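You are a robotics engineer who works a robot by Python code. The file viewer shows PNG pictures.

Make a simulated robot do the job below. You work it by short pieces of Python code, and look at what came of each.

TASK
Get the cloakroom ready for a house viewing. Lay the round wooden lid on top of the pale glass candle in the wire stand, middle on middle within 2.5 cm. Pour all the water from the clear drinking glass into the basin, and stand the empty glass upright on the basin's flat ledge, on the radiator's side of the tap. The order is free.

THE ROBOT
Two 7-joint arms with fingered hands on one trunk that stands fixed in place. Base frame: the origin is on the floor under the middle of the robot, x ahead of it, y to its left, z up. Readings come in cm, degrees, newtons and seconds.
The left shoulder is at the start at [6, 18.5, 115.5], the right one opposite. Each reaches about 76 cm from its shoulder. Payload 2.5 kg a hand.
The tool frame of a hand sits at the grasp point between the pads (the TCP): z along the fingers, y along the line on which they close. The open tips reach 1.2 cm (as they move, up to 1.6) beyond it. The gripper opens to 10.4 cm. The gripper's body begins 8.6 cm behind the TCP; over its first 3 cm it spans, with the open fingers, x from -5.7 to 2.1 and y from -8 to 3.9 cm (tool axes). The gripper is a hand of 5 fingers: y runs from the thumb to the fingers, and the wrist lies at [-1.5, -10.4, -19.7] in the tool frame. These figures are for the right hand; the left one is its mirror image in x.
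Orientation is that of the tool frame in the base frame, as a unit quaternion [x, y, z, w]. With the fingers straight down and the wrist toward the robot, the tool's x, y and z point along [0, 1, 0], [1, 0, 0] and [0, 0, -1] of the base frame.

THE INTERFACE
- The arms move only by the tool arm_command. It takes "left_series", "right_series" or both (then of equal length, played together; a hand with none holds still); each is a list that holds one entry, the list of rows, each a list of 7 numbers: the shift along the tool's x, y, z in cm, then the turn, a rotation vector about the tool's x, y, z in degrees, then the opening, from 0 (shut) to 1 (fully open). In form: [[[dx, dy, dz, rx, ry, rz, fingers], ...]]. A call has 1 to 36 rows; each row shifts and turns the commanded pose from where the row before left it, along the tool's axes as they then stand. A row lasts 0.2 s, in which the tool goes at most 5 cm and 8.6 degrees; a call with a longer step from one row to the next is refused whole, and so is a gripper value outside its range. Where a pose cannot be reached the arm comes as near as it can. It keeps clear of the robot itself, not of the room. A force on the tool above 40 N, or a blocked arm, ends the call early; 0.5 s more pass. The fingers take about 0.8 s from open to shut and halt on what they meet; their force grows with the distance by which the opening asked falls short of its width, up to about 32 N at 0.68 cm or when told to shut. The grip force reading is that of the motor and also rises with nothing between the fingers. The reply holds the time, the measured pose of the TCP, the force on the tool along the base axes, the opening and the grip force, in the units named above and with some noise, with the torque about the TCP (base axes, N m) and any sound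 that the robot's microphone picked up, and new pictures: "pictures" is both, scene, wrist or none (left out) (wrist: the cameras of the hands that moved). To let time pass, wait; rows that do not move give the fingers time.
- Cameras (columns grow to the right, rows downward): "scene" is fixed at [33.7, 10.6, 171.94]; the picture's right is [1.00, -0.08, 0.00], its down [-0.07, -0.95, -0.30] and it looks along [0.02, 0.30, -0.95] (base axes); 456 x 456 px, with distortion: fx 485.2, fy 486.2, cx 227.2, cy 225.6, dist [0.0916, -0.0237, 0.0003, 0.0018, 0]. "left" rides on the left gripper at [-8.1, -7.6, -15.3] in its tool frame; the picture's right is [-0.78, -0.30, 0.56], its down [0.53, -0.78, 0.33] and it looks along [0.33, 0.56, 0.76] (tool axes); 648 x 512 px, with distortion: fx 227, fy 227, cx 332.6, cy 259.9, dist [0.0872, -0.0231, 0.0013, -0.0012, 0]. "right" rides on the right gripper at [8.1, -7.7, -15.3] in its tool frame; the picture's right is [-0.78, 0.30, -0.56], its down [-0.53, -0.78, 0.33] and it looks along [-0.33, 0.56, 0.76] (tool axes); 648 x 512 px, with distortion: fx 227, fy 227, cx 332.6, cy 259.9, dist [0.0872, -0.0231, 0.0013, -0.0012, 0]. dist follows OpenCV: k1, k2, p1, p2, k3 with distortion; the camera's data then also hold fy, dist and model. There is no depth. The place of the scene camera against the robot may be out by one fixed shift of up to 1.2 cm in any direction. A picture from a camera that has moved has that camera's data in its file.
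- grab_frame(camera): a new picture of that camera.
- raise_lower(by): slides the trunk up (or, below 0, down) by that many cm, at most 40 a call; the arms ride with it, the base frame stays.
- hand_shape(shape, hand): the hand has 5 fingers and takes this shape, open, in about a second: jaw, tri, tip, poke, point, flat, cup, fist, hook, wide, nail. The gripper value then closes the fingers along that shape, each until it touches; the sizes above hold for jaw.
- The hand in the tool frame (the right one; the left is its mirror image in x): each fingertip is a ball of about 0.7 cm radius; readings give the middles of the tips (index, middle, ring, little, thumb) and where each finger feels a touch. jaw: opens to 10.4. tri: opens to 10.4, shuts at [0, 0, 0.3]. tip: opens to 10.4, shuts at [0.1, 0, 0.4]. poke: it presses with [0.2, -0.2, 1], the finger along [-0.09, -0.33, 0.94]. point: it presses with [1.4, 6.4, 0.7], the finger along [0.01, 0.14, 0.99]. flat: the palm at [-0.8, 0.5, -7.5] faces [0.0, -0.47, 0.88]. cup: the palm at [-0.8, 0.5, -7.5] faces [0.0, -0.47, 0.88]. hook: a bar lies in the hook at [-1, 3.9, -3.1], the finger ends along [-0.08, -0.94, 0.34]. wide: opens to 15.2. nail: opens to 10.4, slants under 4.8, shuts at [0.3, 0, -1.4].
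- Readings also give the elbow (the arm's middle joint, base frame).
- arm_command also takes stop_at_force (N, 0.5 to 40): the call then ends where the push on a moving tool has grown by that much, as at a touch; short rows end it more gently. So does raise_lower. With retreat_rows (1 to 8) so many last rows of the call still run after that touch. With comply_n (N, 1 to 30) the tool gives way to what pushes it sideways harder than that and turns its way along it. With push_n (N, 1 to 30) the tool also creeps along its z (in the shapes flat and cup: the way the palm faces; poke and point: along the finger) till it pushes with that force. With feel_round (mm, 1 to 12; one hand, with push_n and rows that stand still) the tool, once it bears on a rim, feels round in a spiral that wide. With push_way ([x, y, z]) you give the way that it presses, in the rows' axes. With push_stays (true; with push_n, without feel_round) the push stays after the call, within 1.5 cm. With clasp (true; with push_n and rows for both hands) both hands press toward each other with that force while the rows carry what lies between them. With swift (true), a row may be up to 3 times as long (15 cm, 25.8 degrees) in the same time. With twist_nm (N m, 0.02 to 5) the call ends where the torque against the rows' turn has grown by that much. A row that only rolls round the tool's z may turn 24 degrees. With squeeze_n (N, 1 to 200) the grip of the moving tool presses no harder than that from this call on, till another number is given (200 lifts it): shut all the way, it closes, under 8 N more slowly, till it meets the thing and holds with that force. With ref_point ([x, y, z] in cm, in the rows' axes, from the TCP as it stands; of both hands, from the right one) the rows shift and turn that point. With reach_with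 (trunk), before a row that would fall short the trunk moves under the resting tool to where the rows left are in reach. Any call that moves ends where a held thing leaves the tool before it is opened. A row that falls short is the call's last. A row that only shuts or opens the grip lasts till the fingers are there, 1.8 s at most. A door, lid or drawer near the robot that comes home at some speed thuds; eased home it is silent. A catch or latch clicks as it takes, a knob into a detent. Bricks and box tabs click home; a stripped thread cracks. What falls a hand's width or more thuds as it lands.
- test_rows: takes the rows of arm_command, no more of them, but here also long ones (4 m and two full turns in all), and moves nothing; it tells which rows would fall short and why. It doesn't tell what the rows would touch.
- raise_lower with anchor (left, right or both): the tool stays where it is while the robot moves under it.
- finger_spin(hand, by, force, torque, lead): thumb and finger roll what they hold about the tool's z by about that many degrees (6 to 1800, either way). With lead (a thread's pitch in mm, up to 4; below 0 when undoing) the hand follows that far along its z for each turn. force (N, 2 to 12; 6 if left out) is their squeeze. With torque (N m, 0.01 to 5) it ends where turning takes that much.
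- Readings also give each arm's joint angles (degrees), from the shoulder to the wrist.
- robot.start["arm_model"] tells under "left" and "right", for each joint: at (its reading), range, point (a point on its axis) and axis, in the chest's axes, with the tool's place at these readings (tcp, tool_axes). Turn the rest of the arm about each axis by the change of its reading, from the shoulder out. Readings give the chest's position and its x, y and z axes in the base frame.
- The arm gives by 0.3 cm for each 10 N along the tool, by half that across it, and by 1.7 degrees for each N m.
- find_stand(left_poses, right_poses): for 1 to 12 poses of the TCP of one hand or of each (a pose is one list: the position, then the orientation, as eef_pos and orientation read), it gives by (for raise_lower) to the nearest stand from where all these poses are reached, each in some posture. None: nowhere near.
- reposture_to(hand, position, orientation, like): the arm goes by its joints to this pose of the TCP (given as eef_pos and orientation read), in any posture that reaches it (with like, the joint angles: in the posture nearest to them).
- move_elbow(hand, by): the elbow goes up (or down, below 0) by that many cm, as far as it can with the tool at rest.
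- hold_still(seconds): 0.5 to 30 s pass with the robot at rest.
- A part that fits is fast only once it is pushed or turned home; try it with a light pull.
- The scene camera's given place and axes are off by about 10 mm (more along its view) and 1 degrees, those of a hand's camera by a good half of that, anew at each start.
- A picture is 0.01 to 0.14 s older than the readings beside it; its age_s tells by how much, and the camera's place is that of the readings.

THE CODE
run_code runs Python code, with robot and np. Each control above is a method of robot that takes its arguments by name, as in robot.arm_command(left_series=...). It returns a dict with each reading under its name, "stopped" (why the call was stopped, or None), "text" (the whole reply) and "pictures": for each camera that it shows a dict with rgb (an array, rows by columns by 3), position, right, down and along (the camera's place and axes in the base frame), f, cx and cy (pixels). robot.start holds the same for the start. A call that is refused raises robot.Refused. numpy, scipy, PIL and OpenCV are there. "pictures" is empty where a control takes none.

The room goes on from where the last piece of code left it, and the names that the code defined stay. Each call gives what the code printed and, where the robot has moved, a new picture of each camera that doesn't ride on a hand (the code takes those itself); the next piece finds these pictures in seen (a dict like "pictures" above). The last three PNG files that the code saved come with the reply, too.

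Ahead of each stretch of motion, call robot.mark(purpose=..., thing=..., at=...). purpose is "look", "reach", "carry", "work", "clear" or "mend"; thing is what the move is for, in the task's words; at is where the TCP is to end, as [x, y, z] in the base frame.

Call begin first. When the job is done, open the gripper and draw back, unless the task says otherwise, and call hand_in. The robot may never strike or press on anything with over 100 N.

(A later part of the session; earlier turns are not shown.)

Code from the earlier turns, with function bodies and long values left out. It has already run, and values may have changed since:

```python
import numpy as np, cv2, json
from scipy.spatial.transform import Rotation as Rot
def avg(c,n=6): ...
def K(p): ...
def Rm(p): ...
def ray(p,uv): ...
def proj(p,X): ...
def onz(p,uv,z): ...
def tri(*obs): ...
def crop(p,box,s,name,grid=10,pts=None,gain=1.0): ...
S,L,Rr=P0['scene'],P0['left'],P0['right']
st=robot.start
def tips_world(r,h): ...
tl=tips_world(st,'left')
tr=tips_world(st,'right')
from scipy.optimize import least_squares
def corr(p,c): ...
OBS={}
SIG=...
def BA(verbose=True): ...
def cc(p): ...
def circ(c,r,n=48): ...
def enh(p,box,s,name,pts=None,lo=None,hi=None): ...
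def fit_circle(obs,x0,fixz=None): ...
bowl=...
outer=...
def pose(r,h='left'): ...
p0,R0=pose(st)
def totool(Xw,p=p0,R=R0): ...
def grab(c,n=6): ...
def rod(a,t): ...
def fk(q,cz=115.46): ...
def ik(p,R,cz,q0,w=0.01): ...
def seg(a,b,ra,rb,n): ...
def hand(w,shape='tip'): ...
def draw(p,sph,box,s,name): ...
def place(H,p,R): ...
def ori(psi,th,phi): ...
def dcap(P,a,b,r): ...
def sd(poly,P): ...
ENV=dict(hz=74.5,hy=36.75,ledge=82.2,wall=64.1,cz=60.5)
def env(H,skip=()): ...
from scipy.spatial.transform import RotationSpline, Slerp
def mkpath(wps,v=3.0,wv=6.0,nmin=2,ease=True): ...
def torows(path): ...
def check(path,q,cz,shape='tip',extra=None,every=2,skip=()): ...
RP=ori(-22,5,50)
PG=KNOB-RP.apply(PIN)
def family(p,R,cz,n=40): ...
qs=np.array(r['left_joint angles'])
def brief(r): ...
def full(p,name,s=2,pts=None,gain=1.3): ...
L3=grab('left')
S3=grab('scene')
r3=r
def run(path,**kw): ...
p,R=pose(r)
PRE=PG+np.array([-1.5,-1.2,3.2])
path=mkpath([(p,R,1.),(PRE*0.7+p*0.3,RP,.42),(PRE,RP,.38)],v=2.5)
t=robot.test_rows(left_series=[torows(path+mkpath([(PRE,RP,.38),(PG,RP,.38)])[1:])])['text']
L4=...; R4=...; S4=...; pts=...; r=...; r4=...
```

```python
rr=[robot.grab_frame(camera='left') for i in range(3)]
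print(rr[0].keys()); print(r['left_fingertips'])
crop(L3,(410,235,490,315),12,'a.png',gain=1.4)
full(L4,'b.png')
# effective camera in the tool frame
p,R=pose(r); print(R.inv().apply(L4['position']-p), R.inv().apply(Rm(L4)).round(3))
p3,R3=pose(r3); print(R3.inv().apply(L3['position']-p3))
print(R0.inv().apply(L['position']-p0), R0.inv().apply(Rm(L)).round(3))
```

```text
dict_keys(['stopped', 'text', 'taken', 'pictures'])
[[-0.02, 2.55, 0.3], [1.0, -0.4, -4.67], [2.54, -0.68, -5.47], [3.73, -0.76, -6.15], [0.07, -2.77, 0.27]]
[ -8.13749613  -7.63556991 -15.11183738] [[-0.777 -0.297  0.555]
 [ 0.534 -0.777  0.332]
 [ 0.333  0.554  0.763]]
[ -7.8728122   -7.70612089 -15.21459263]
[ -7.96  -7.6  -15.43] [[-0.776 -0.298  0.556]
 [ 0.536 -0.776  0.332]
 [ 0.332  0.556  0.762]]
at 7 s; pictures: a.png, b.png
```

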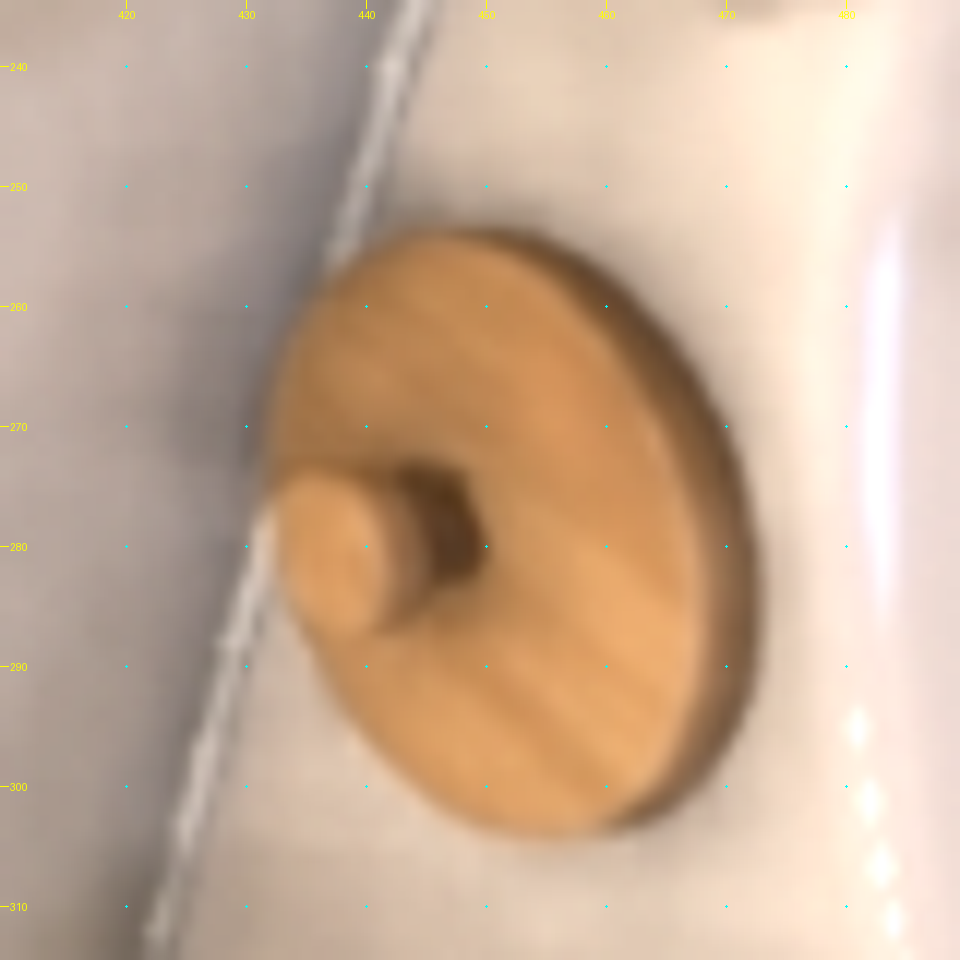

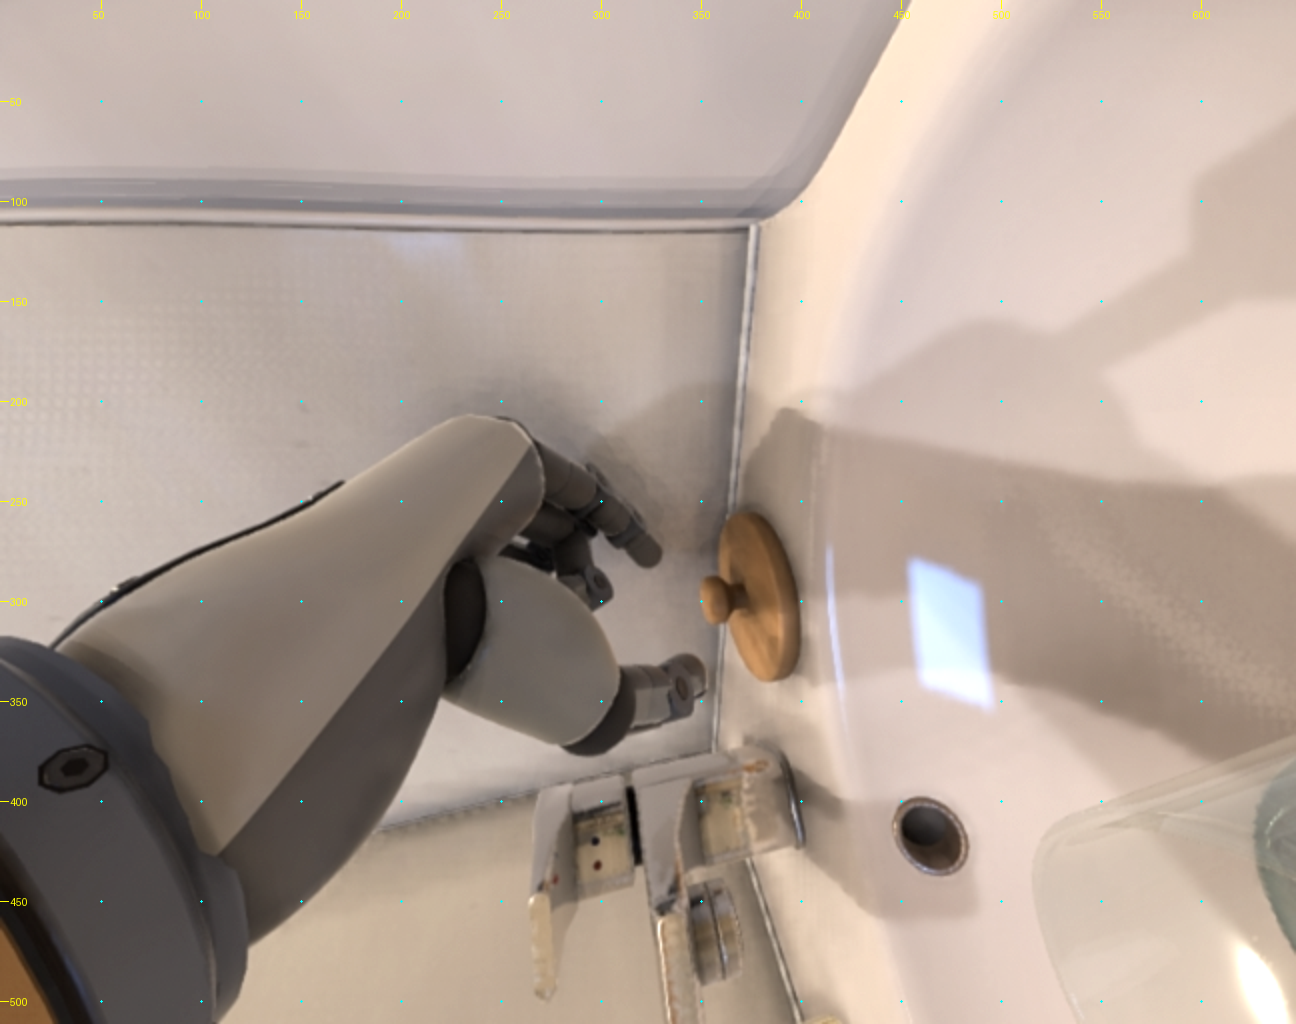

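```python
print([x['pictures']['left']['position'] for x in rr], L4['position'])
CT=dict(L); CT['position']=np.array([-8.1,-7.6,-15.3]); 
CT['right'],CT['down'],CT['along']=R0.inv().apply(Rm(L)); CT['cam']='left'
def toolpose(pic):
    Rw=Rot.from_matrix(Rm(pic).T)*Rot.from_matrix(Rm(CT).T).inv(); return pic['position']-Rw.apply(CT['position']),Rw
print(toolpose(L)[0],st['left_eef_pos'],toolpose(L3)[0],r3['left_eef_pos'],toolpose(L4)[0],r4['left_eef_pos'],PRE)
KN=[(S,tl[0],(193.5,135.3),1.5),(S,tl[4],(98,136),3),(S3,tips_world(r3,'left')[4],(281,194),2),
    (CT,np.array([-.6,5.85,.33]),(318.5,244.7),1.2),(CT,np.array([1.1,5.88,.42]),(305.5,254),1.2),(CT,np.array([2.82,5.98,.02]),(289.5,261.5),1.2),
    (CT,np.array([-.1,2.6,.33]),(323.5,276.5),1.2),(CT,np.array([0.03,-2.72,.27]),(342.5,336),1.5),
    (Rr,tr[0],(350,247.7),1.5),(Rr,tr[1],(362.7,257.5),1.5),(Rr,tr[2],(377.3,264),1.5)]
OBS['knobtop']+= [(L3,(437,280.2)),(L4,(354,299.8))]
OBS['lidc']+= [(L3,(449.7,279.2)),(L4,(374.3,298.5))]
OBS['overflow']+=[(L3,(513.5,338)),(L4,(464.5,417))]
OBS['ledge_end']+=[(L3,(461.5,173.5)),(L4,(376,112))]
OBS['splashtopR']+=[(L3,(214.5,188.5))]
SIG['overflow']=1.2;SIG['ledge_end']=1.5;SIG['lidc']=1.
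C,X=BA()
```

```text
[array([44.81, 27.3 , 90.01]), array([44.81, 27.3 , 90.01]), array([44.81, 27.3 , 90.01])] [44.81 27.3  90.01]
[ 26.61  40.18 114.75] [26.61, 40.04, 114.62] [ 50.04709569  33.19957206 103.0503742 ] [50.06, 32.97, 102.91] [58.53717043 39.97830422 87.13156391] [58.53, 39.84, 87.29] [58.51832743 39.80321672 87.09210248]
[[-0.07 -0.73  0.52 -0.07  1.08  2.33]
 [ 0.43  0.13  0.43  0.22  0.01  0.42]
 [ 0.75  0.25  0.18 -0.54 -0.47 -0.33]] 16.53581735970917
knobtop [59.98 41.49 84.6 ] [[-0.2, 0.2], [-0.6, 0.1], [0.2, -0.4], [1.0, -0.2], [-0.2, 0.1]]
drain [43.83 36.35 74.2 ] [[0.6, 0.4], [1.9, 0.6], [-0.3, -0.8]]
overflow [51.   44.57 79.73] [[-0.0, 0.1], [-0.3, 0.1], [0.7, 0.3], [-0.3, -0.2]]
ledge_end [63.79 27.39 82.46] [[0.1, -0.0], [-0.7, 0.3], [1.0, -0.4], [0.9, -0.3], [-0.3, 0.2]]
lidc [59.96 41.62 82.66] [[-0.5, -0.3], [-1.0, 0.6], [-0.0, 0.3], [0.1, -0.1], [-0.2, -0.4]]
spoutR [49.93 41.98 89.25] [[0.0, -0.0], [0.0, -0.0]]
spoutL [48.07 43.76 88.91] [[-0.1, 0.6], [-0.9, 0.1]]
leverR [51.98 44.1  92.62] [[0.0, -0.2], [0.3, -0.1]]
leverL [50.43 46.04 92.04] [[-0.0, 0.1], [-0.1, 0.0]]
splashtopcorner [ 64.21  59.18 112.41] [[-0.3, -0.5], [0.3, -0.7]]
splashtopR [ 64.09  27.25 112.5 ] [[-0.4, 0.7], [-0.5, 0.0], [-0.3, -1.3]]
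footA [ 5.18 30.33  0.68] [[0.3, -0.1], [0.0, 0.2]]
footB [29.04 30.38  0.69] [[0.3, -0.2], [0.0, 0.3]]
hndR [22.4  36.67 74.78] [[-0.1, 0.2], [-0.2, 0.0]]
hndL [11.7  36.7  74.77] [[0.5, -0.4], [0.3, 0.1]]
hndEnd [ 5.33 36.76 74.26] [[-0.9, 0.2], [-0.2, -0.3]]
reed1 [ 8.71 35.54 74.19] [[-0.6, 0.2], [-0.2, -0.2]]
reed2 [14.84 38.72 74.72] [[0.2, -0.2], [0.2, 0.1]]
candle [20.99 36.42 60.72] [[-0.7, 0.6], [-0.7, -0.2]]
[0.4 0.2] [ 1.4 -0.4] [0.9 0.5] [0.3 0.3] [0.5 0.8] [0.7 0.4] [ 0.5 -0.5] [-0.9  0.1] [0.2 0. ] [-0.7 -0.5] [-0.2  0.6]
at 7 s; pictures: none, as the robot has not moved
```

```python
def cur():
    return toolpose(robot.grab_frame(camera='left')['pictures']['left'])
KNOB=np.array([59.98,41.52,83.98]); RP=ori(-25,0,50); PIN=np.array([-0.04,-0.05,.32])
PG=KNOB-RP.apply(PIN)
p,R=cur(); print(np.degrees((R*pose(r)[1].inv()).as_rotvec()).round(2))
path=mkpath([(p,R,.38),(PG+[-.2,-.3,1.4],RP,.37),(PG,RP,.36)],v=1.2)
check(path,np.array(r['left_joint angles']),115.5,every=1)
robot.mark(purpose='reach',thing='round wooden lid',at=[float(x) for x in PG.round(1)])
r=run(path,stop_at_force=5); brief(r)
L5=grab('left'); print(toolpose(L5)[0],PG)
crop(L5,(270,220,450,380),7,'a.png',pts=proj(cc(L5),np.vstack([KNOB,circ((59.96,41.62,82.66),3.7)])),gain=1.5)
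```

```text
[-0.04 -0.01  0.09]
0 [58.5 40.  87.1] ik 0.0 [ 33  50 -38  85   5 -47   3] elb [ 17.  38. 101.] {'wall': (2.3, 9), 'basin': (3.5, 47), 'tap': (3.3, 45)}
1 [59.  40.4 86.7] ik 0.0 [ 36  50 -39  82   9 -46  -1] elb [ 18.  38. 101.] {'wall': (1.9, 9), 'basin': (3.5, 48), 'tap': (3.3, 45)}
2 [59.6 40.9 85.9] ik 0.0 [ 38  49 -41  78  12 -45  -6] elb [ 19.  38. 102.] {'wall': (1.3, 9), 'basin': (2.7, 9), 'tap': (3.4, 45)}
3 [59.9 41.2 84.9] ik 0.0 [ 38  48 -42  75  12 -43  -6] elb [ 19.  38. 101.] {'wall': (1.1, 9), 'basin': (1.7, 9), 'tap': (3.5, 45)}
4 [59.9 41.3 84.2] ik 0.0 [ 38  47 -42  74  11 -41  -6] elb [ 19.  37. 101.] {'wall': (1.1, 9), 'basin': (1.0, 9), 'tap': (3.6, 42)}
{'stopped': None, 'clock': 9.1, 'left_eef_pos': [59.85, 41.18, 84.27], 'left_force': [-0.3, 0.3, 0.1], 'left_torque': [-0.01, 0.03, -0.01], 'left_gripper_width': 3.92, 'left_grip_force': 0.0, 'left_joint angles': [37.6, 47.1, -41.7, 74.7, 10.6, -42.2, -5.5], 'left_elbow': [18.87, 37.33, 101.33], 'chest position': [-0.05, -0.09, 115.5]}
tips [[62.26, 40.31, 84.06], [58.25, 38.68, 88.03], [58.15, 39.13, 89.73], [58.18, 39.39, 91.07], [57.48, 42.5, 84.09]]
["left joints allow a turn about the tool's z of: [70.0, -100.0]"]
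[59.81409224 41.35109045 84.19407486] [59.93258334 41.30000457 84.21633381]
at 9 s; pictures: scene, a.png
```

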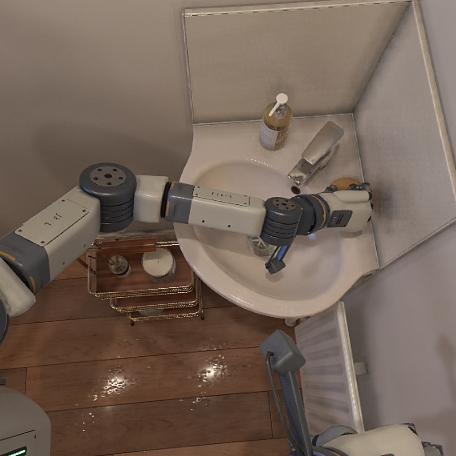

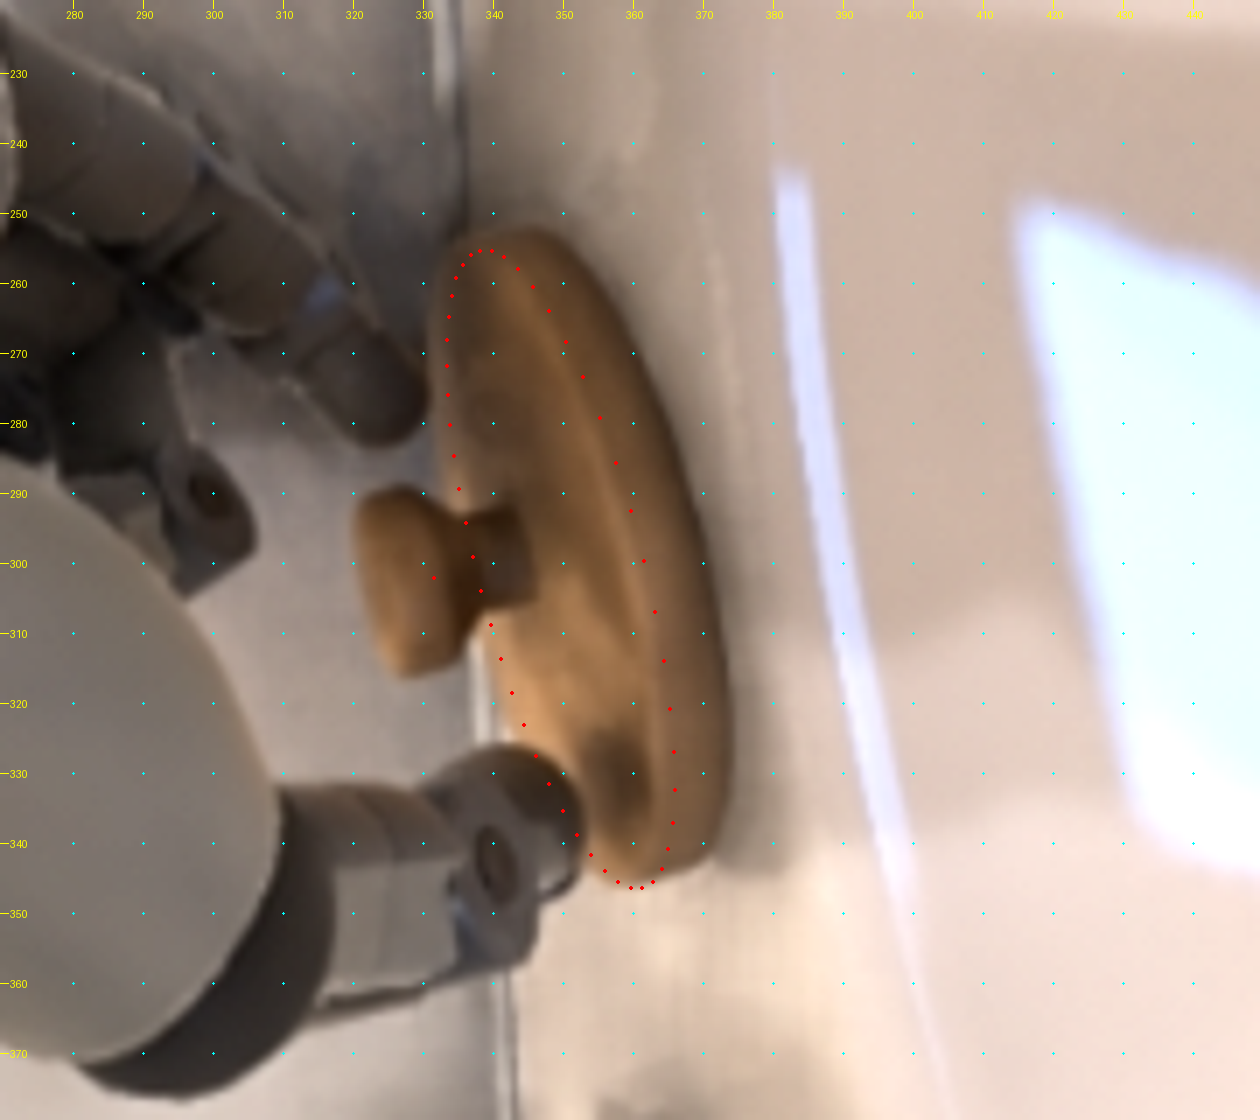

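```python
r=robot.arm_command(left_series=[[[0,0,0,0,0,0,0.],[0,0,0,0,0,0,0.]]],squeeze_n=12); brief(r)
L6=grab('left'); print(toolpose(L6)[0])
crop(L6,(270,220,450,380),7,'a.png',pts=proj(cc(L6),np.vstack([KNOB,circ((59.96,41.62,82.66),3.7)])),gain=1.6)
```

```text
{'stopped': None, 'clock': 11.0, 'left_eef_pos': [59.86, 41.16, 84.32], 'left_force': [-0.3, -0.6, 0.7], 'left_torque': [0.03, -0.01, -0.04], 'left_gripper_width': 1.59, 'left_grip_force': 6.2, 'left_joint angles': [37.6, 47.1, -41.6, 74.8, 10.5, -42.3, -5.5], 'left_elbow': [18.87, 37.33, 101.33], 'chest position': [-0.05, -0.09, 115.5]}
tips [[61.26, 40.77, 84.02], [58.14, 38.07, 88.44], [57.75, 38.66, 90.2], [57.87, 38.89, 91.48], [58.83, 41.8, 84.17]]
['left_mean force: [0.19, 0.16, -0.01]', 'left_touch: [[0.1, 1.15, 0.57], -, -, -, [0.19, -0.98, 0.38]]', "left joints allow a turn about the tool's z of: [70.0, -100.0]"]
[59.8214406  41.33755847 84.24069925]
at 11 s; pictures: scene, a.png
```

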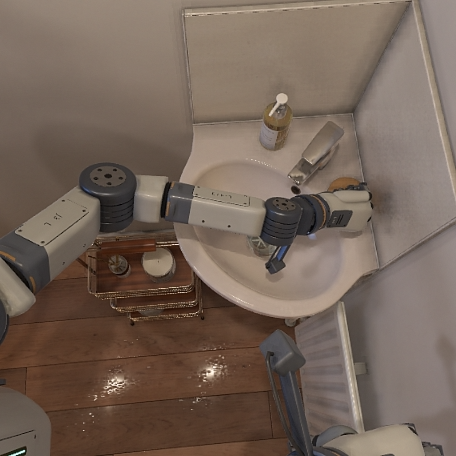

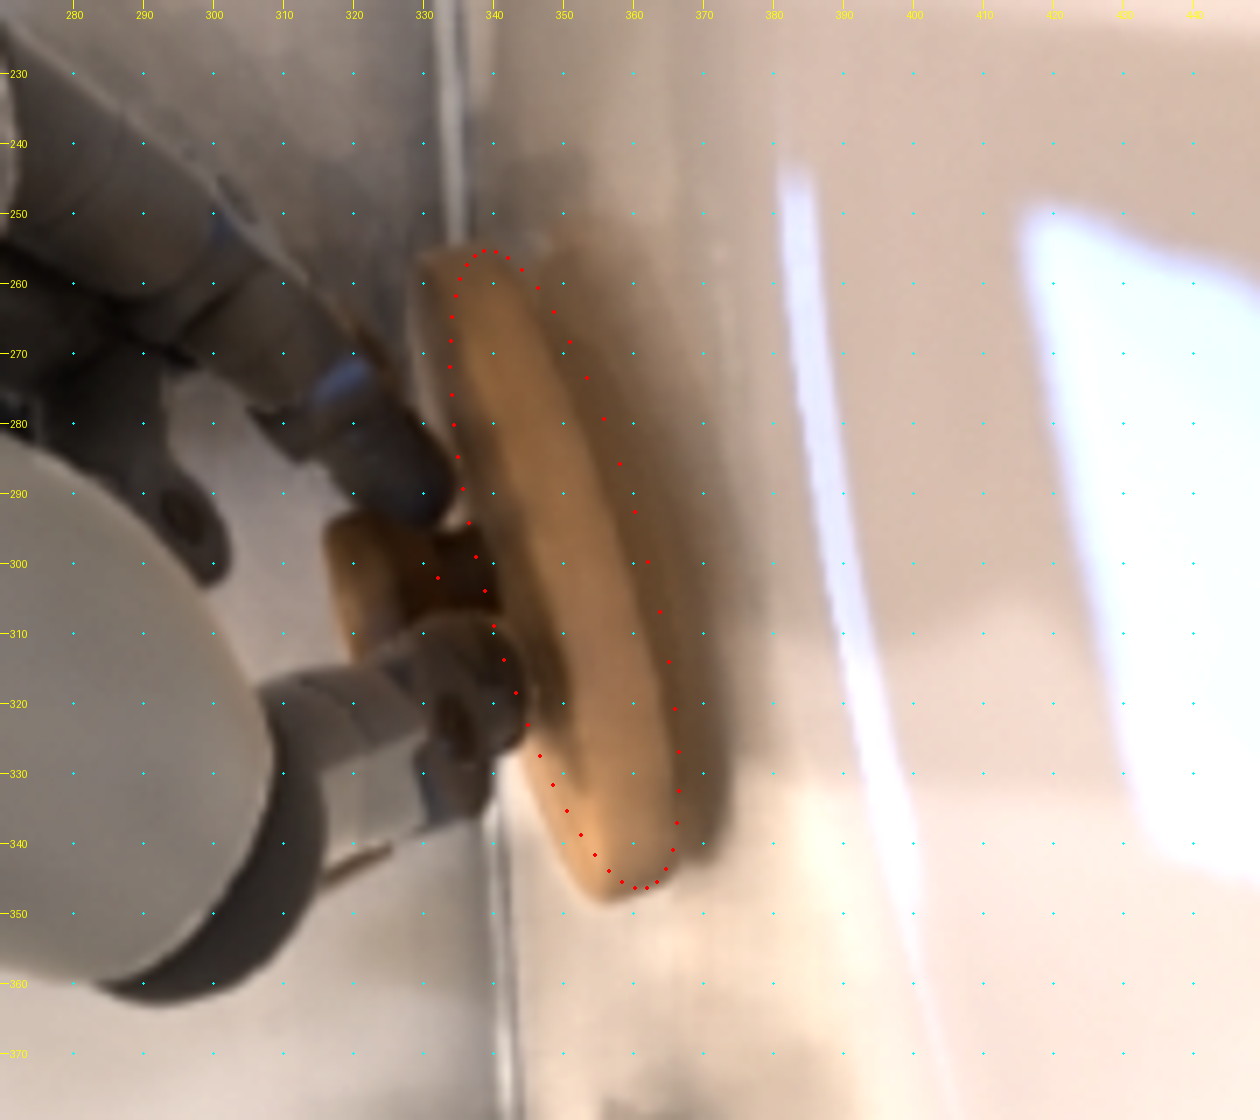

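```python
robot.mark(purpose='carry',thing='round wooden lid',at=[21.0,36.2,63.0])
p,R=cur()
path=mkpath([(p,R,0),(p+[-.5,-.4,2.0],R,0),(p+[-3,-4,6.0],R,0)],v=1.8)
r=run(path); brief(r)
L7=grab('left'); print(toolpose(L7)[0])
crop(L7,(290,235,400,365),9,'a.png',gain=1.8)
```

```text
{'stopped': 'stopped in row 6 (left hand): the held thing left the tool; the commanded pose is now the measured one', 'clock': 13.0, 'left_eef_pos': [56.95, 37.08, 90.34], 'left_force': [0.3, -0.7, 0.3], 'left_torque': [0.02, 0.04, -0.03], 'left_gripper_width': 0.0, 'left_grip_force': 0.1, 'left_joint angles': [38.2, 53.3, -41.7, 95.5, 13.2, -58.9, -2.1], 'left_elbow': [17.64, 39.42, 102.57], 'chest position': [-0.01, 0.04, 115.45]}
tips [[57.79, 36.97, 89.98], [55.25, 34.48, 94.04], [55.18, 34.97, 95.81], [55.2, 35.19, 97.07], [56.56, 37.5, 90.13]]
["left joints allow a turn about the tool's z of: [110.0, -140.0]", 'stopped in row 6 (left hand): the held thing left the tool; the commanded pose is now the measured one']
[56.89814036 37.15831095 90.23057811]
at 13 s; pictures: scene, a.png
```

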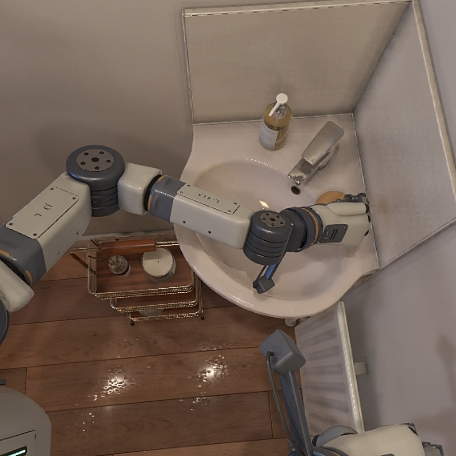

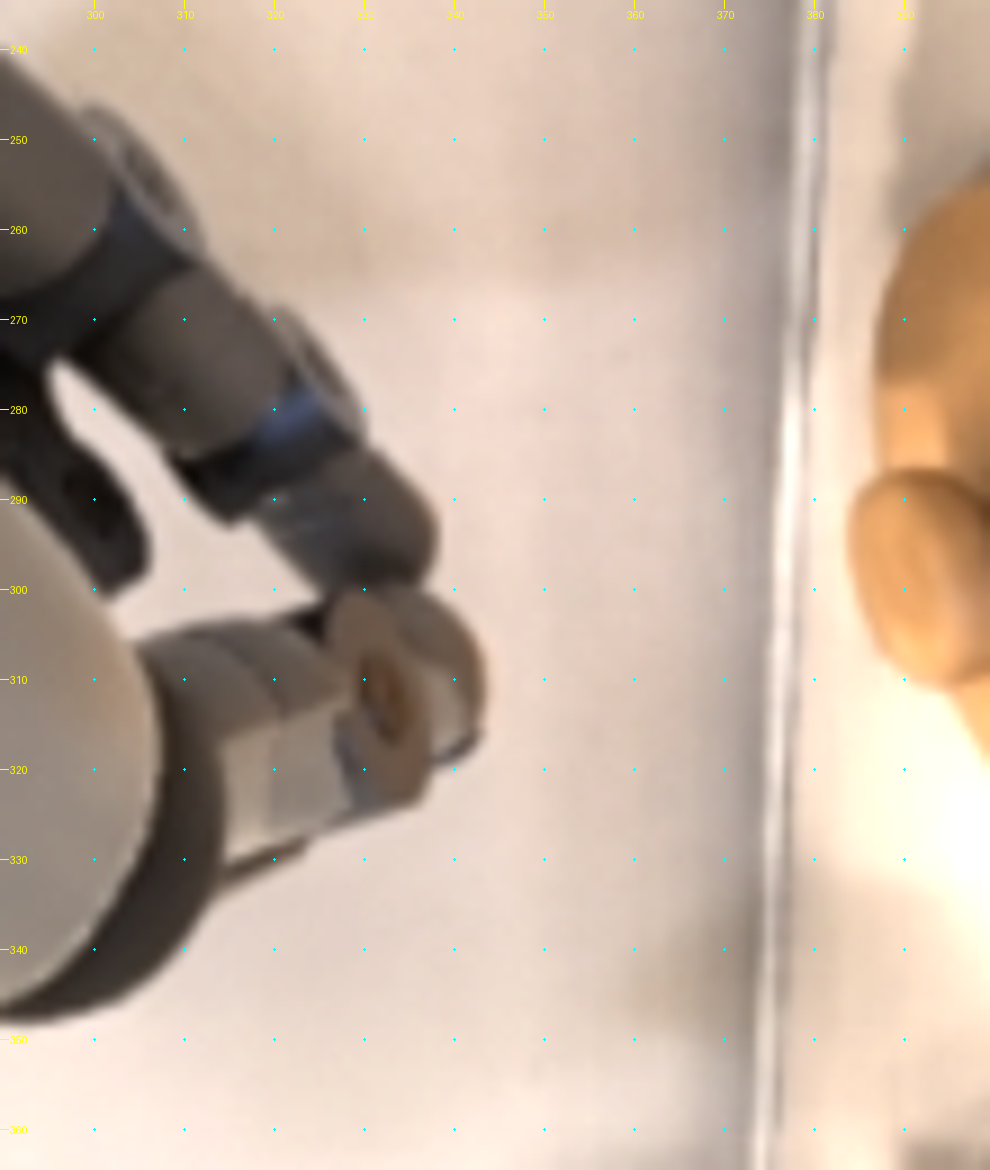

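```python
S7=grab('scene');R7=grab('right');r7=r
full(L7,'a.png'); crop(L7,(365,230,485,360),9,'b.png',gain=1.3); crop(S7,(280,150,400,260),9,'c.png',gain=1.3)
```

```text
at 13 s; pictures: a.png, b.png, c.png
```

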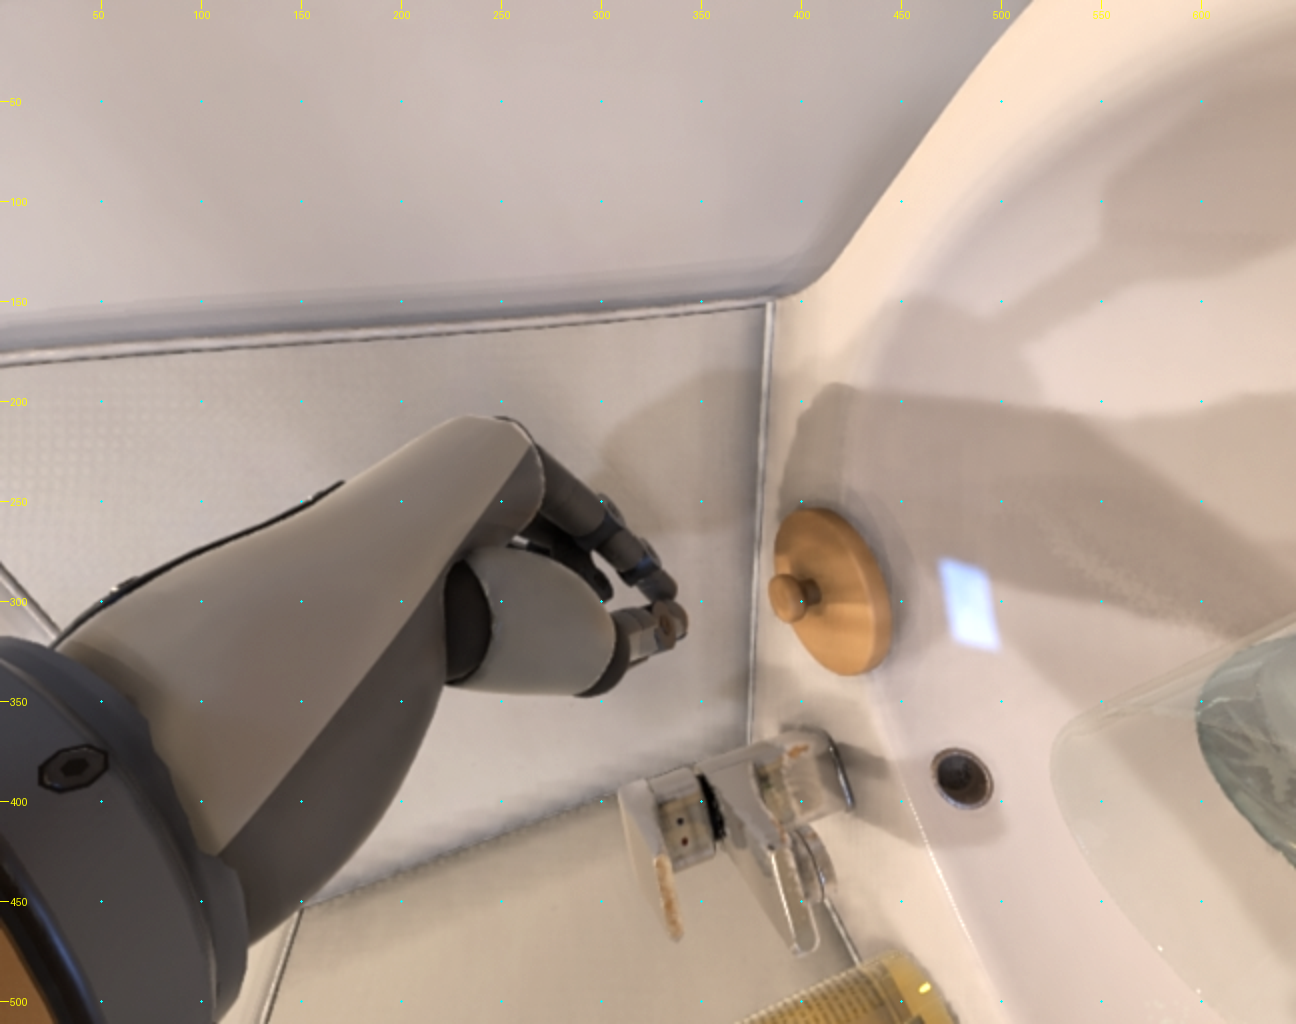

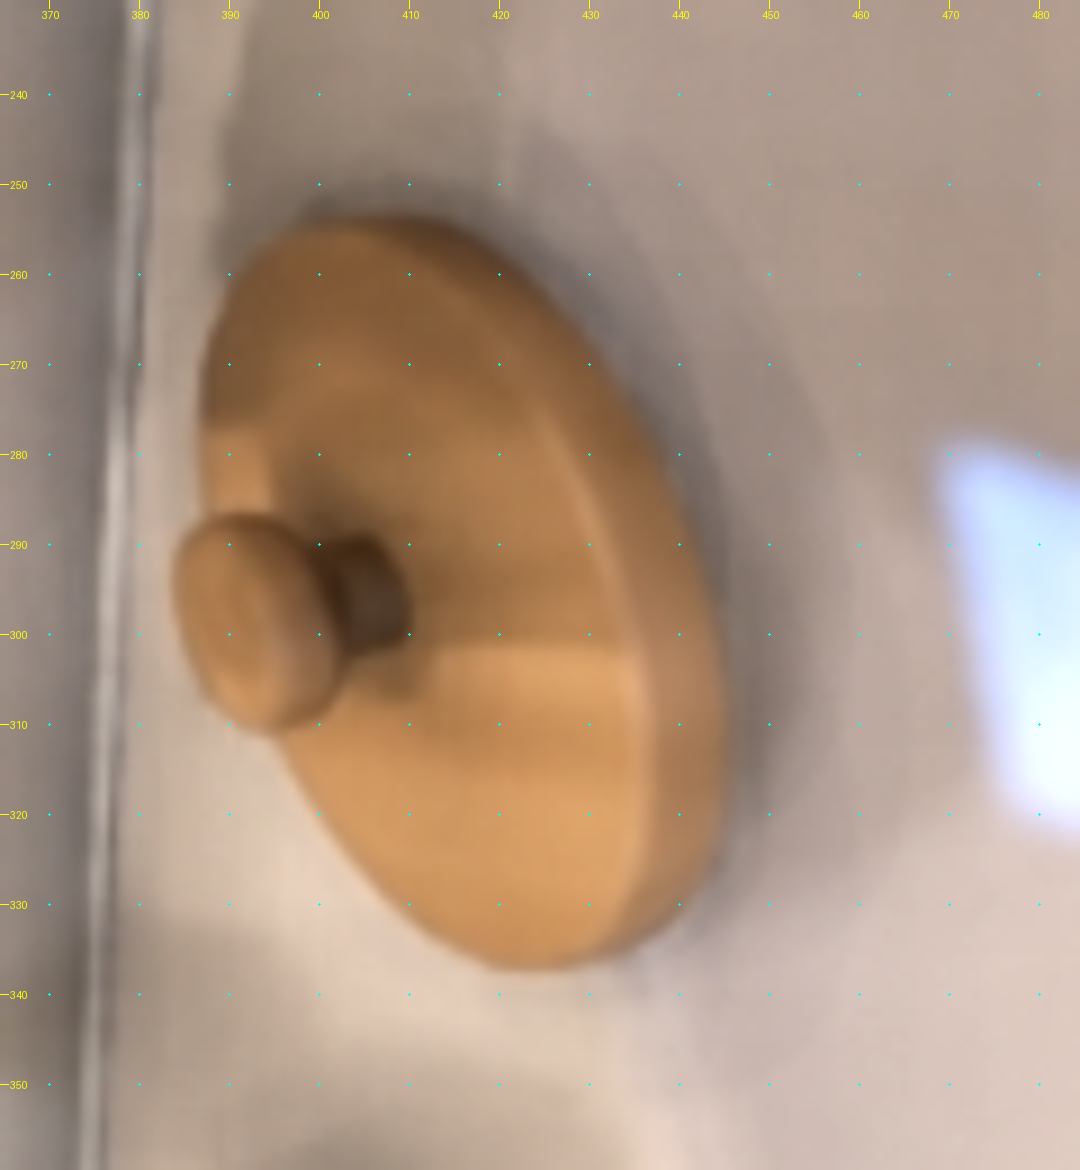

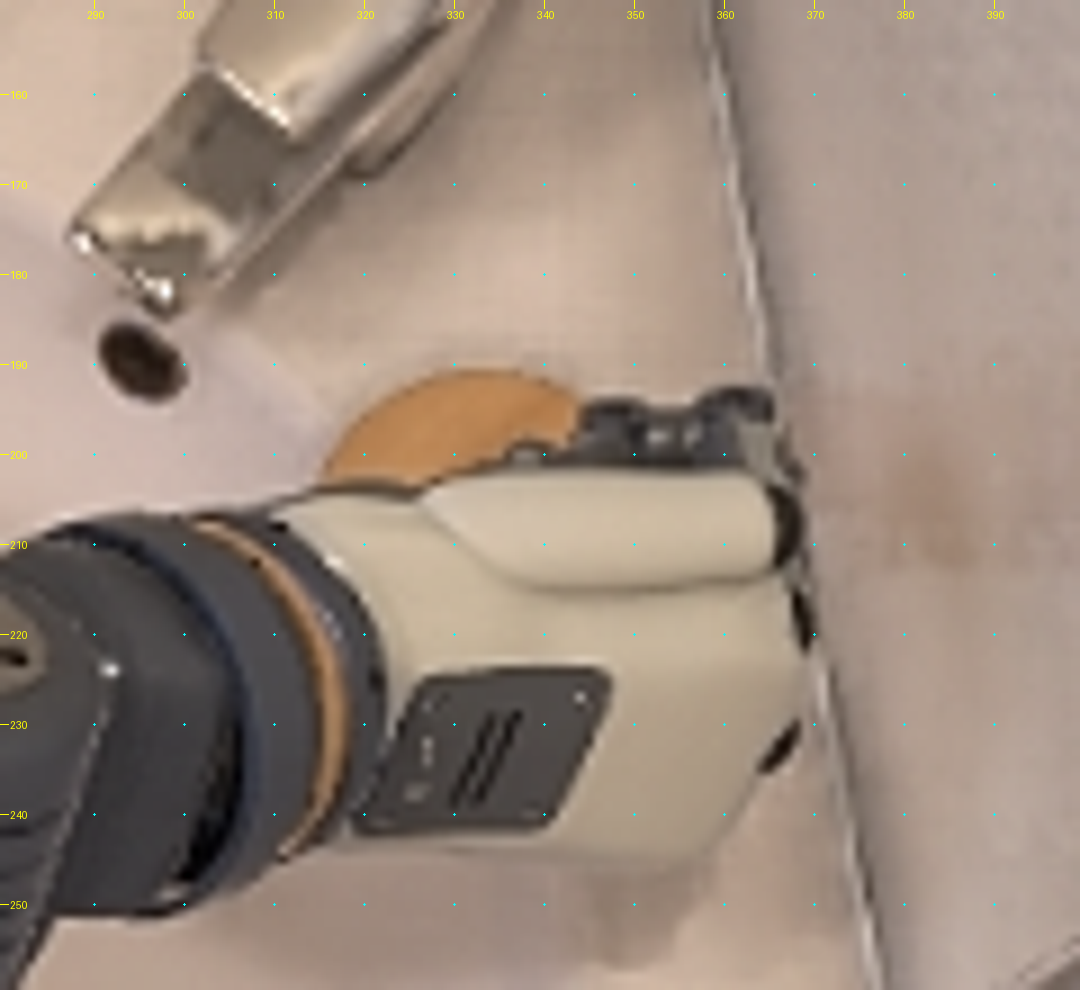

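```python
OBS['knobtop']+=[(L5,(323.5,303))]
OBS['overflow']+=[(L7,(480.3,388.3))]; OBS['ledge_end']+=[(L7,(384,150.5))]
C,X=BA(False); print(C.round(2),X['knobtop'].round(2),X['lidc'].round(2),X['ledge_end'].round(2))
# lathe model of the lid, fitted to outline points
def lathe_fit(obs,x0,free):
    def res(f):
        x=np.array(x0,float); x[free]=f; cx,cy,zt,rl,th,hk,rk=x; out=[]
        rings={'top':circ((cx,cy,zt-.08),rl,360),'bot':circ((cx,cy,zt-th+.05),rl,360),'knob':circ((cx,cy,zt+hk),rk,360)}
        for p,d in obs:
            for k,pts in d.items():
                uv=proj(cc(p),rings[k])
                for q in pts:
                    i=np.linalg.norm(uv-q,axis=1).argmin(); t=uv[(i+1)%360]-uv[i-1]; t/=np.linalg.norm(t); out.append((q[0]-uv[i,0])*t[1]-(q[1]-uv[i,1])*t[0])
        return out
    s=least_squares(res,np.array(x0,float)[free],diff_step=1e-4); x=np.array(x0,float); x[free]=s.x; return x.round(2),np.round(np.std(s.fun),2)
old=[(L3,{'top':[(431.7,273),(436,259),(447,253.7),(440,296),(455,304.3)],'bot':[(462,259),(470,271),(473,285),(469,298)]}),
(L4,{'top':[(359.5,277),(362,262),(370,255.7),(368,324),(381,340)],'bot':[(384,261),(394,282),(400,312),(396,333)],'knob':[(349.5,296),(355,287.5),(356.5,312)]}),
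(L5,{'top':[(330.7,270),(337,252.7),(358,346)],'bot':[(352,257),(364,280),(372,310),(374,335)],'knob':[(319.8,295),(325,289),(327.5,316.7)]}),
(S,{'top':[(346,177),(367,196),(332,182.5)],'bot':[(347,215.3),(332,209)],'knob':[(349,187),(355.2,192.5)]}),
(Rr,{'top':[(14.7,144),(42,127.5),(80,141)],'bot':[(62,174),(25,163.5),(88,167)]})]
xo,e=lathe_fit(old,[60,41.5,82.75,3.76,.8,1.65,1.05],list(range(7))); print(xo,e)
new=[(L7,{'top':[(386.4,276),(390,261),(401,254),(400,319),(410,331),(422,337.3)],'bot':[(421,257),(435,274),(443,294),(445.3,312),(441,330)],'knob':[(383.4,295),(390,286.7),(394,311.2)]}),
(S7,{'top':[(315.6,201.5),(322,194),(333,190.5),(343.5,193.5)]})]
x0=xo.copy();x0[:2]=57.3,39
print(lathe_fit(new,x0,[0,1]),lathe_fit(new,x0,[0,1,2]))
# back of the hand
p4,R4t=toolpose(L4)
for a,b in [((326.7,216),(31.5,151.7)),((343.5,213.7),(58.5,142)),((339.7,227.5),(75.3,164)),((322.5,229.5),(51.3,175.7))]:
    Y,e=tri((cc(S4),a),(cc(R4),b)); print(totool(Y,p4,R4t),e)
def ontool(uv,x):
    o,d=ray(cc(CT),uv); return (o+d*(x-o[0])/d[0]).round(2)
print('back silhouette',[ontool(u,1.0) for u in [(100,275),(170,241),(235,208)]])
print('pins w1.6',ontool((335.3,322.5),-1.1),ontool((323,272),-1.2),'w3.9',ontool((340.3,344),-1.1),ontool((318,257),-1.2))
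```

```text
[[-0.04 -0.75  0.5  -0.09  1.05  2.36]
 [ 0.39  0.11  0.44  0.21  0.02  0.43]
 [ 0.76  0.23  0.19 -0.54 -0.47 -0.33]] [59.97 41.45 84.63] [59.95 41.6  82.66] [63.81 27.37 82.44]
[60.   41.48 82.91  3.76  0.83  1.58  1.25] 0.77
(array([57.17, 38.67, 82.91,  3.76,  0.83,  1.58,  1.25]), np.float64(0.67)) (array([57.24, 38.75, 82.84,  3.76,  0.83,  1.58,  1.25]), np.float64(0.6))
[  2.5  -2.5 -13.7] [0.02, 0.02]
[  2.2  -0.  -11.1] [0.05, 0.05]
[  0.   -0.1 -11.8] [0.04, 0.04]
[  0.2  -2.6 -14.1] [0.01, 0.01]
back silhouette [array([  1.  ,  -1.08, -12.81]), array([  1.  ,   1.47, -10.97]), array([ 1.  ,  6.68, -7.28])]
pins w1.6 [-1.1  -2.5  -2.08] [-1.2   1.6  -1.71] w3.9 [-1.1  -3.9  -2.29] [-1.2   3.08 -1.72]
at 13 s; pictures: none, as the robot has not moved
```

```python
_hand=hand
def hand(w,shape='tip'):
    o=list(_hand(w,shape))
    for x in [0.3,1.6,2.9]: o+=seg((x,1.9,-8.6),(x,-3.4,-12.5),1.5,1.5,6)
    return np.array(o)
ENV.update(hz=74.75,hy=36.7,ledge=82.05,wall=64.0)
BOWL=np.array([onz(cc(S),u,82) for u in bowl]); OUT=np.array([onz(cc(S),u,81) for u in outer]); BPOLY=np.vstack([OUT[:,:2],[[64.3,58.8],[32,58.8]]]).astype(np.float32)
REEDS=[X['reed1'],X['reed2'],onz(cc(L),(507,442),74.4),onz(cc(L),(526,405.5),74.4)]
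LID=np.array([57.22,38.72,82.87])
def lidgrip(c,psi,th=20,off=-1.1,h=-0.15):
    R=ori(psi,th,0); u=np.array([np.cos(np.radians(psi)),np.sin(np.radians(psi)),0])
    return c+off*u+[0,0,h]-R.apply([0,-.05,.3]),R
for psi in [40,50,60,70]:
    p_,R_=lidgrip(LID,psi); print('pick',psi,p_.round(1),{k:v for k,v in env(place(hand(7.2,'tri'),p_,R_)).items() if v[0]<5},place(hand(7.2,'tri'),p_,R_)[[9,19]].round(1).tolist())
    q,e=ik(p_,R_,115.5,np.array(r['left_joint angles'])); print('   ',q.round(),round(e,2),fk(q)[2][3].round())
CT_=np.array([21.1,36.2,61.8])
for psi in [50,60,70,80,90,100]:
    p_,R_=lidgrip(CT_+[0,0,.6],psi); print('place',psi,p_.round(1),{k:v for k,v in env(place(hand(5,'tri'),p_,R_)).items() if v[0]<5})
    q,e=ik(p_,R_,115.5,np.array([-10,42,-60,87,-40,-85,80.])); print('   ',q.round(),round(e,2),fk(q)[2][3].round(),fk(q)[2][5].round())
```

```text
pick 40 [56.3 38.  83. ] {'wall': (3.4, 9), 'basin': (1.3, 19), 'tap': (1.5, 33)} [[59.9, 40.2, 84.1, 0.7], [58.8, 41.5, 84.1, 0.7]]
    [ 24.  33. -18.  84.  -9. -65.  59.] 0.02 [17. 33. 95.]
pick 50 [56.5 37.8 83. ] {'wall': (3.7, 9), 'basin': (1.3, 19), 'tap': (1.7, 33)} [[59.6, 40.6, 84.1, 0.7], [58.3, 41.7, 84.1, 0.7]]
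    [ 30.  30. -23.  80. -15. -74.  68.] 0.03 [19. 31. 96.]
pick 60 [56.6 37.7 83. ] {'wall': (4.1, 9), 'basin': (1.3, 19), 'tap': (2.1, 33)} [[59.2, 41.0, 84.1, 0.7], [57.8, 41.8, 84.1, 0.7]]
    [ 36.  27. -28.  73. -18. -81.  76.] 0.03 [22. 30. 97.]
pick 70 [56.8 37.6 83. ] {'wall': (1.2, 72), 'basin': (1.3, 19), 'tap': (2.6, 33)} [[58.8, 41.3, 84.1, 0.7], [57.2, 41.9, 84.1, 0.7]]
    [ 42.  23. -32.  63. -19. -87.  84.] 0.04 [24. 28. 98.]
place 50 [20.4 35.3 62.5] {'basin': (3.6, 9), 'handle': (0.6, 86), 'reeds': (-0.7, 62), 'rail': (3.4, 48)}
    [-25.  48. -49.  96. -46. -77. 136.] 0.02 [-1. 37. 97.] [ 9. 24. 77.]
place 60 [20.5 35.2 62.5] {'basin': (3.8, 6), 'handle': (0.9, 85), 'reeds': (0.3, 61), 'rail': (3.1, 48)}
    [-24.  42. -44.  96. -41. -82. 133.] 0.02 [-1. 35. 96.] [11. 22. 77.]
place 70 [20.7 35.1 62.5] {'basin': (3.9, 3), 'handle': (1.1, 85), 'reeds': (1.2, 60), 'rail': (2.9, 48)}
    [-23.  36. -39.  95. -38. -87. 131.] 0.02 [-1. 33. 94.] [14. 20. 77.]
place 80 [20.9 35.1 62.5] {'basin': (4.0, 3), 'handle': (1.4, 54), 'reeds': (1.7, 59), 'rail': (2.8, 48)}
    [-21.  31. -34.  93. -35. -92. 130.] 0.01 [-1. 31. 93.] [17. 19. 77.]
place 90 [21.1 35.  62.5] {'basin': (3.1, 72), 'handle': (1.5, 54), 'reeds': (2.2, 30), 'rail': (2.8, 48)}
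    [-17.  25. -29.  90. -33. -97. 129.] 0.01 [ 0. 29. 91.] [20. 18. 77.]
place 100 [21.3 35.1 62.5] {'basin': (0.2, 72), 'handle': (1.6, 49), 'reeds': (2.9, 30), 'rail': (2.8, 48)}
    [ -14.   21.  -25.   86.  -31. -101.  130.] 0.01 [ 2. 27. 90.] [23. 19. 77.]
at 13 s; pictures: none, as the robot has not moved
```

```python
PG,RP=lidgrip(LID,58)
p,R=cur()
PRE=PG+np.array([-.6,-1.0,4.5])
path=mkpath([(p,R,0.),(np.array([56.2,36.0,89.6]),Slerp([0,1],Rot.concatenate([R,RP]))(.55),.55),(PRE,RP,1.)],wv=7)
q=check(path,np.array(r['left_joint angles']),115.5)
RC=lidgrip(CT_,85)
rest=[(PRE,RP,1.),(PG,RP,.7),(PG+[-2,-3,7],RP,0),(np.array([38,25,92.]),ori(70,20,0),0),(np.array([22,25,88.]),RC[1],0),(RC[0]+[0,-10,5],RC[1],0),(RC[0],RC[1],0)]
t=robot.test_rows(left_series=[torows(path+rest[1:])])['text']; print(t)
print(env(place(hand(10.4,'tri'),PRE,RP)))
```

```text
0 [56.9 37.2 90.2] ik 0.0 [ 38  53 -42  95  13 -58  -2] elb [ 18.  39. 103.] {}
2 [56.8 37.  90.2] ik 0.0 [ 37  52 -41  95  10 -60   2] elb [ 18.  39. 102.] {}
4 [56.6 36.5 90.1] ik 0.0 [ 35  48 -38  96   4 -66  14] elb [ 18.  38. 101.] {}
6 [56.4 36.2 90. ] ik 0.0 [ 34  44 -35  95  -3 -71  25] elb [ 19.  36. 100.] {'wall': (3.9, 3)}
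8 [56.2 36.  89.7] ik 0.0 [ 34  39 -32  93  -8 -76  35] elb [19. 35. 98.] {'wall': (3.7, 6)}
10 [56.1 36.  89.3] ik 0.0 [ 34  35 -29  91 -12 -81  45] elb [20. 33. 98.] {'wall': (3.7, 6)}
12 [56.1 36.2 88.6] ik 0.0 [ 34  31 -26  87 -16 -84  55] elb [21. 31. 97.] {'wall': (3.7, 9)}
14 [56.  36.6 87.8] ik 0.0 [ 34  27 -23  84 -18 -87  64] elb [21. 30. 96.] {}
16 [56.  36.7 87.5] ik 0.0 [ 34  26 -22  83 -19 -87  67] elb [21. 30. 96.] {}
left hand would fall short: row 20, 21 (row 20: the arm would meet the robot's body; short by 13.0 cm and 12.0 degrees; another posture of the arm reaches the last pose; with reach_with the robot looks for a place from which the rows are in reach)
left fingertips at the last pose, as now bent (base frame): [[21.2, 36.0, 62.0], [20.0, 33.2, 66.4], [18.3, 32.7, 67.2], [17.2, 32.5, 67.7], [21.0, 34.6, 61.7]]
{'wall': (3.8, 9), 'basin': (6.4, 19), 'tap': (4.0, 33), 'soap': (12.5, 33), 'handle': (25.4, 48), 'reeds': (39.0, 64), 'rail': (35.3, 48)}
at 13 s; pictures: scene
```

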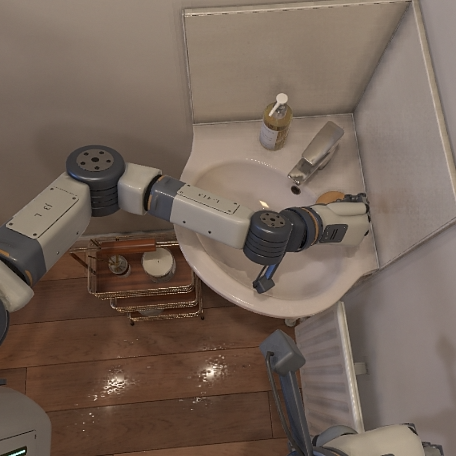

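```python
def lp(c,psi,g=0): 
    a,b=lidgrip(np.array(c,float),psi); return (a,b,g)
for nm,(dx,dy,ps) in {'a':(23.5,30,85),'b':(23.5,30,70),'c':(23.5,30,95),'d':(22.5,31,85),'e':(22.5,31,60)}.items():
    rest=[(PRE,RP,1.),(PG,RP,.7),(PG+[-2,-3,7],RP,0),lp((40,31,91),65),lp((dx+5,dy,89),ps),lp((dx,dy,85),ps),lp((dx,dy,77),ps),lp((dx-1,dy,70),ps),lp((21.5,dy+.5,65),85),lp(CT_,85)]
    print(nm,robot.test_rows(left_series=[torows([(p,R,0)]+rest)])['text'].split('\n')[0])
```

```text
a left hand would fall short: row 5, 6 (row 5: the arm would meet the robot's body; short by 0.5 cm and 1.0 degrees; another posture of the arm reaches the last pose; with reach_with the robot looks for a place from which the rows are in reach)
b left hand would fall short: row 5, 6 (row 5: joint 4, 6 at its end (1 is at the shoulder); short by 1.1 cm and 0.0 degrees; another posture of the arm reaches the last pose; with reach_with the robot looks for a place from which the rows are in reach)
c left hand would fall short: row 5, 6, 7 (row 5: the arm would meet the robot's body; short by 3.5 cm and 9.0 degrees; another posture of the arm reaches the last pose; with reach_with the robot looks for a place from which the rows are in reach)
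d every row is in reach
e left hand would fall short: row 5, 6, 7 (row 5: joint 4 at its end (1 is at the shoulder); short by 5.3 cm and 2.0 degrees; another posture of the arm reaches the last pose; with reach_with the robot looks for a place from which the rows are in reach)
at 13 s; pictures: scene
```

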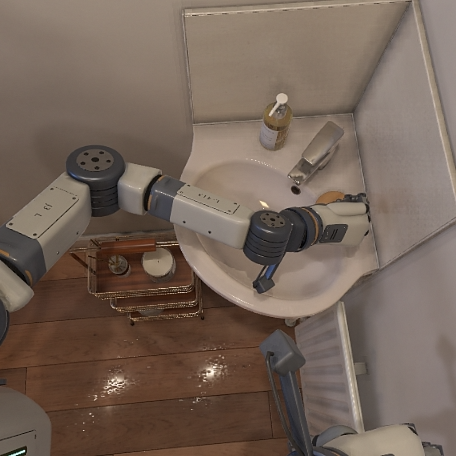

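```python
robot.mark(purpose='mend',thing='round wooden lid',at=[float(x) for x in PG.round(1)])
r=run(path); 
if not r['stopped']: r=robot.hand_shape(shape='tri',hand='left')
brief(r); print(r['left_fingertips'])
L8=grab('left');S8=grab('scene'); print(toolpose(L8)[0],PRE)
def lidpts(c): return np.vstack([circ(c-np.array([0,0,.08]),3.76),circ(c+np.array([0,0,1.6]),1.15,16)])
full(L8,'a.png',pts=proj(cc(L8),lidpts(LID)))
crop(L8,(290,230,450,410),6,'b.png',pts=proj(cc(L8),lidpts(LID)),gain=1.4)
```

```text
{'stopped': None, 'clock': 17.6, 'left_eef_pos': [56.13, 36.73, 87.65], 'left_force': [0.3, 0.0, 0.5], 'left_torque': [-0.01, -0.01, -0.01], 'left_gripper_width': 9.98, 'left_grip_force': 0.1, 'left_joint angles': [34.7, 25.7, -21.4, 82.8, -19.6, -87.3, 66.7], 'left_elbow': [21.49, 29.67, 96.14], 'chest position': [-0.01, 0.04, 115.46]}
tips [[59.78, 40.66, 89.22], [58.18, 41.72, 89.18], [52.78, 35.97, 92.53], [51.57, 36.23, 93.21], [53.18, 32.07, 85.47]]
[[-0.99, 5.49, 0.33], [0.93, 5.52, 0.38], [2.43, -0.61, -5.42], [3.59, -0.78, -6.2], [0.01, -5.93, 0.16]]
[56.1599912  36.74064068 87.5279423 ] [56.00761395 36.73997746 87.51900879]
at 18 s; pictures: scene, a.png, b.png
```

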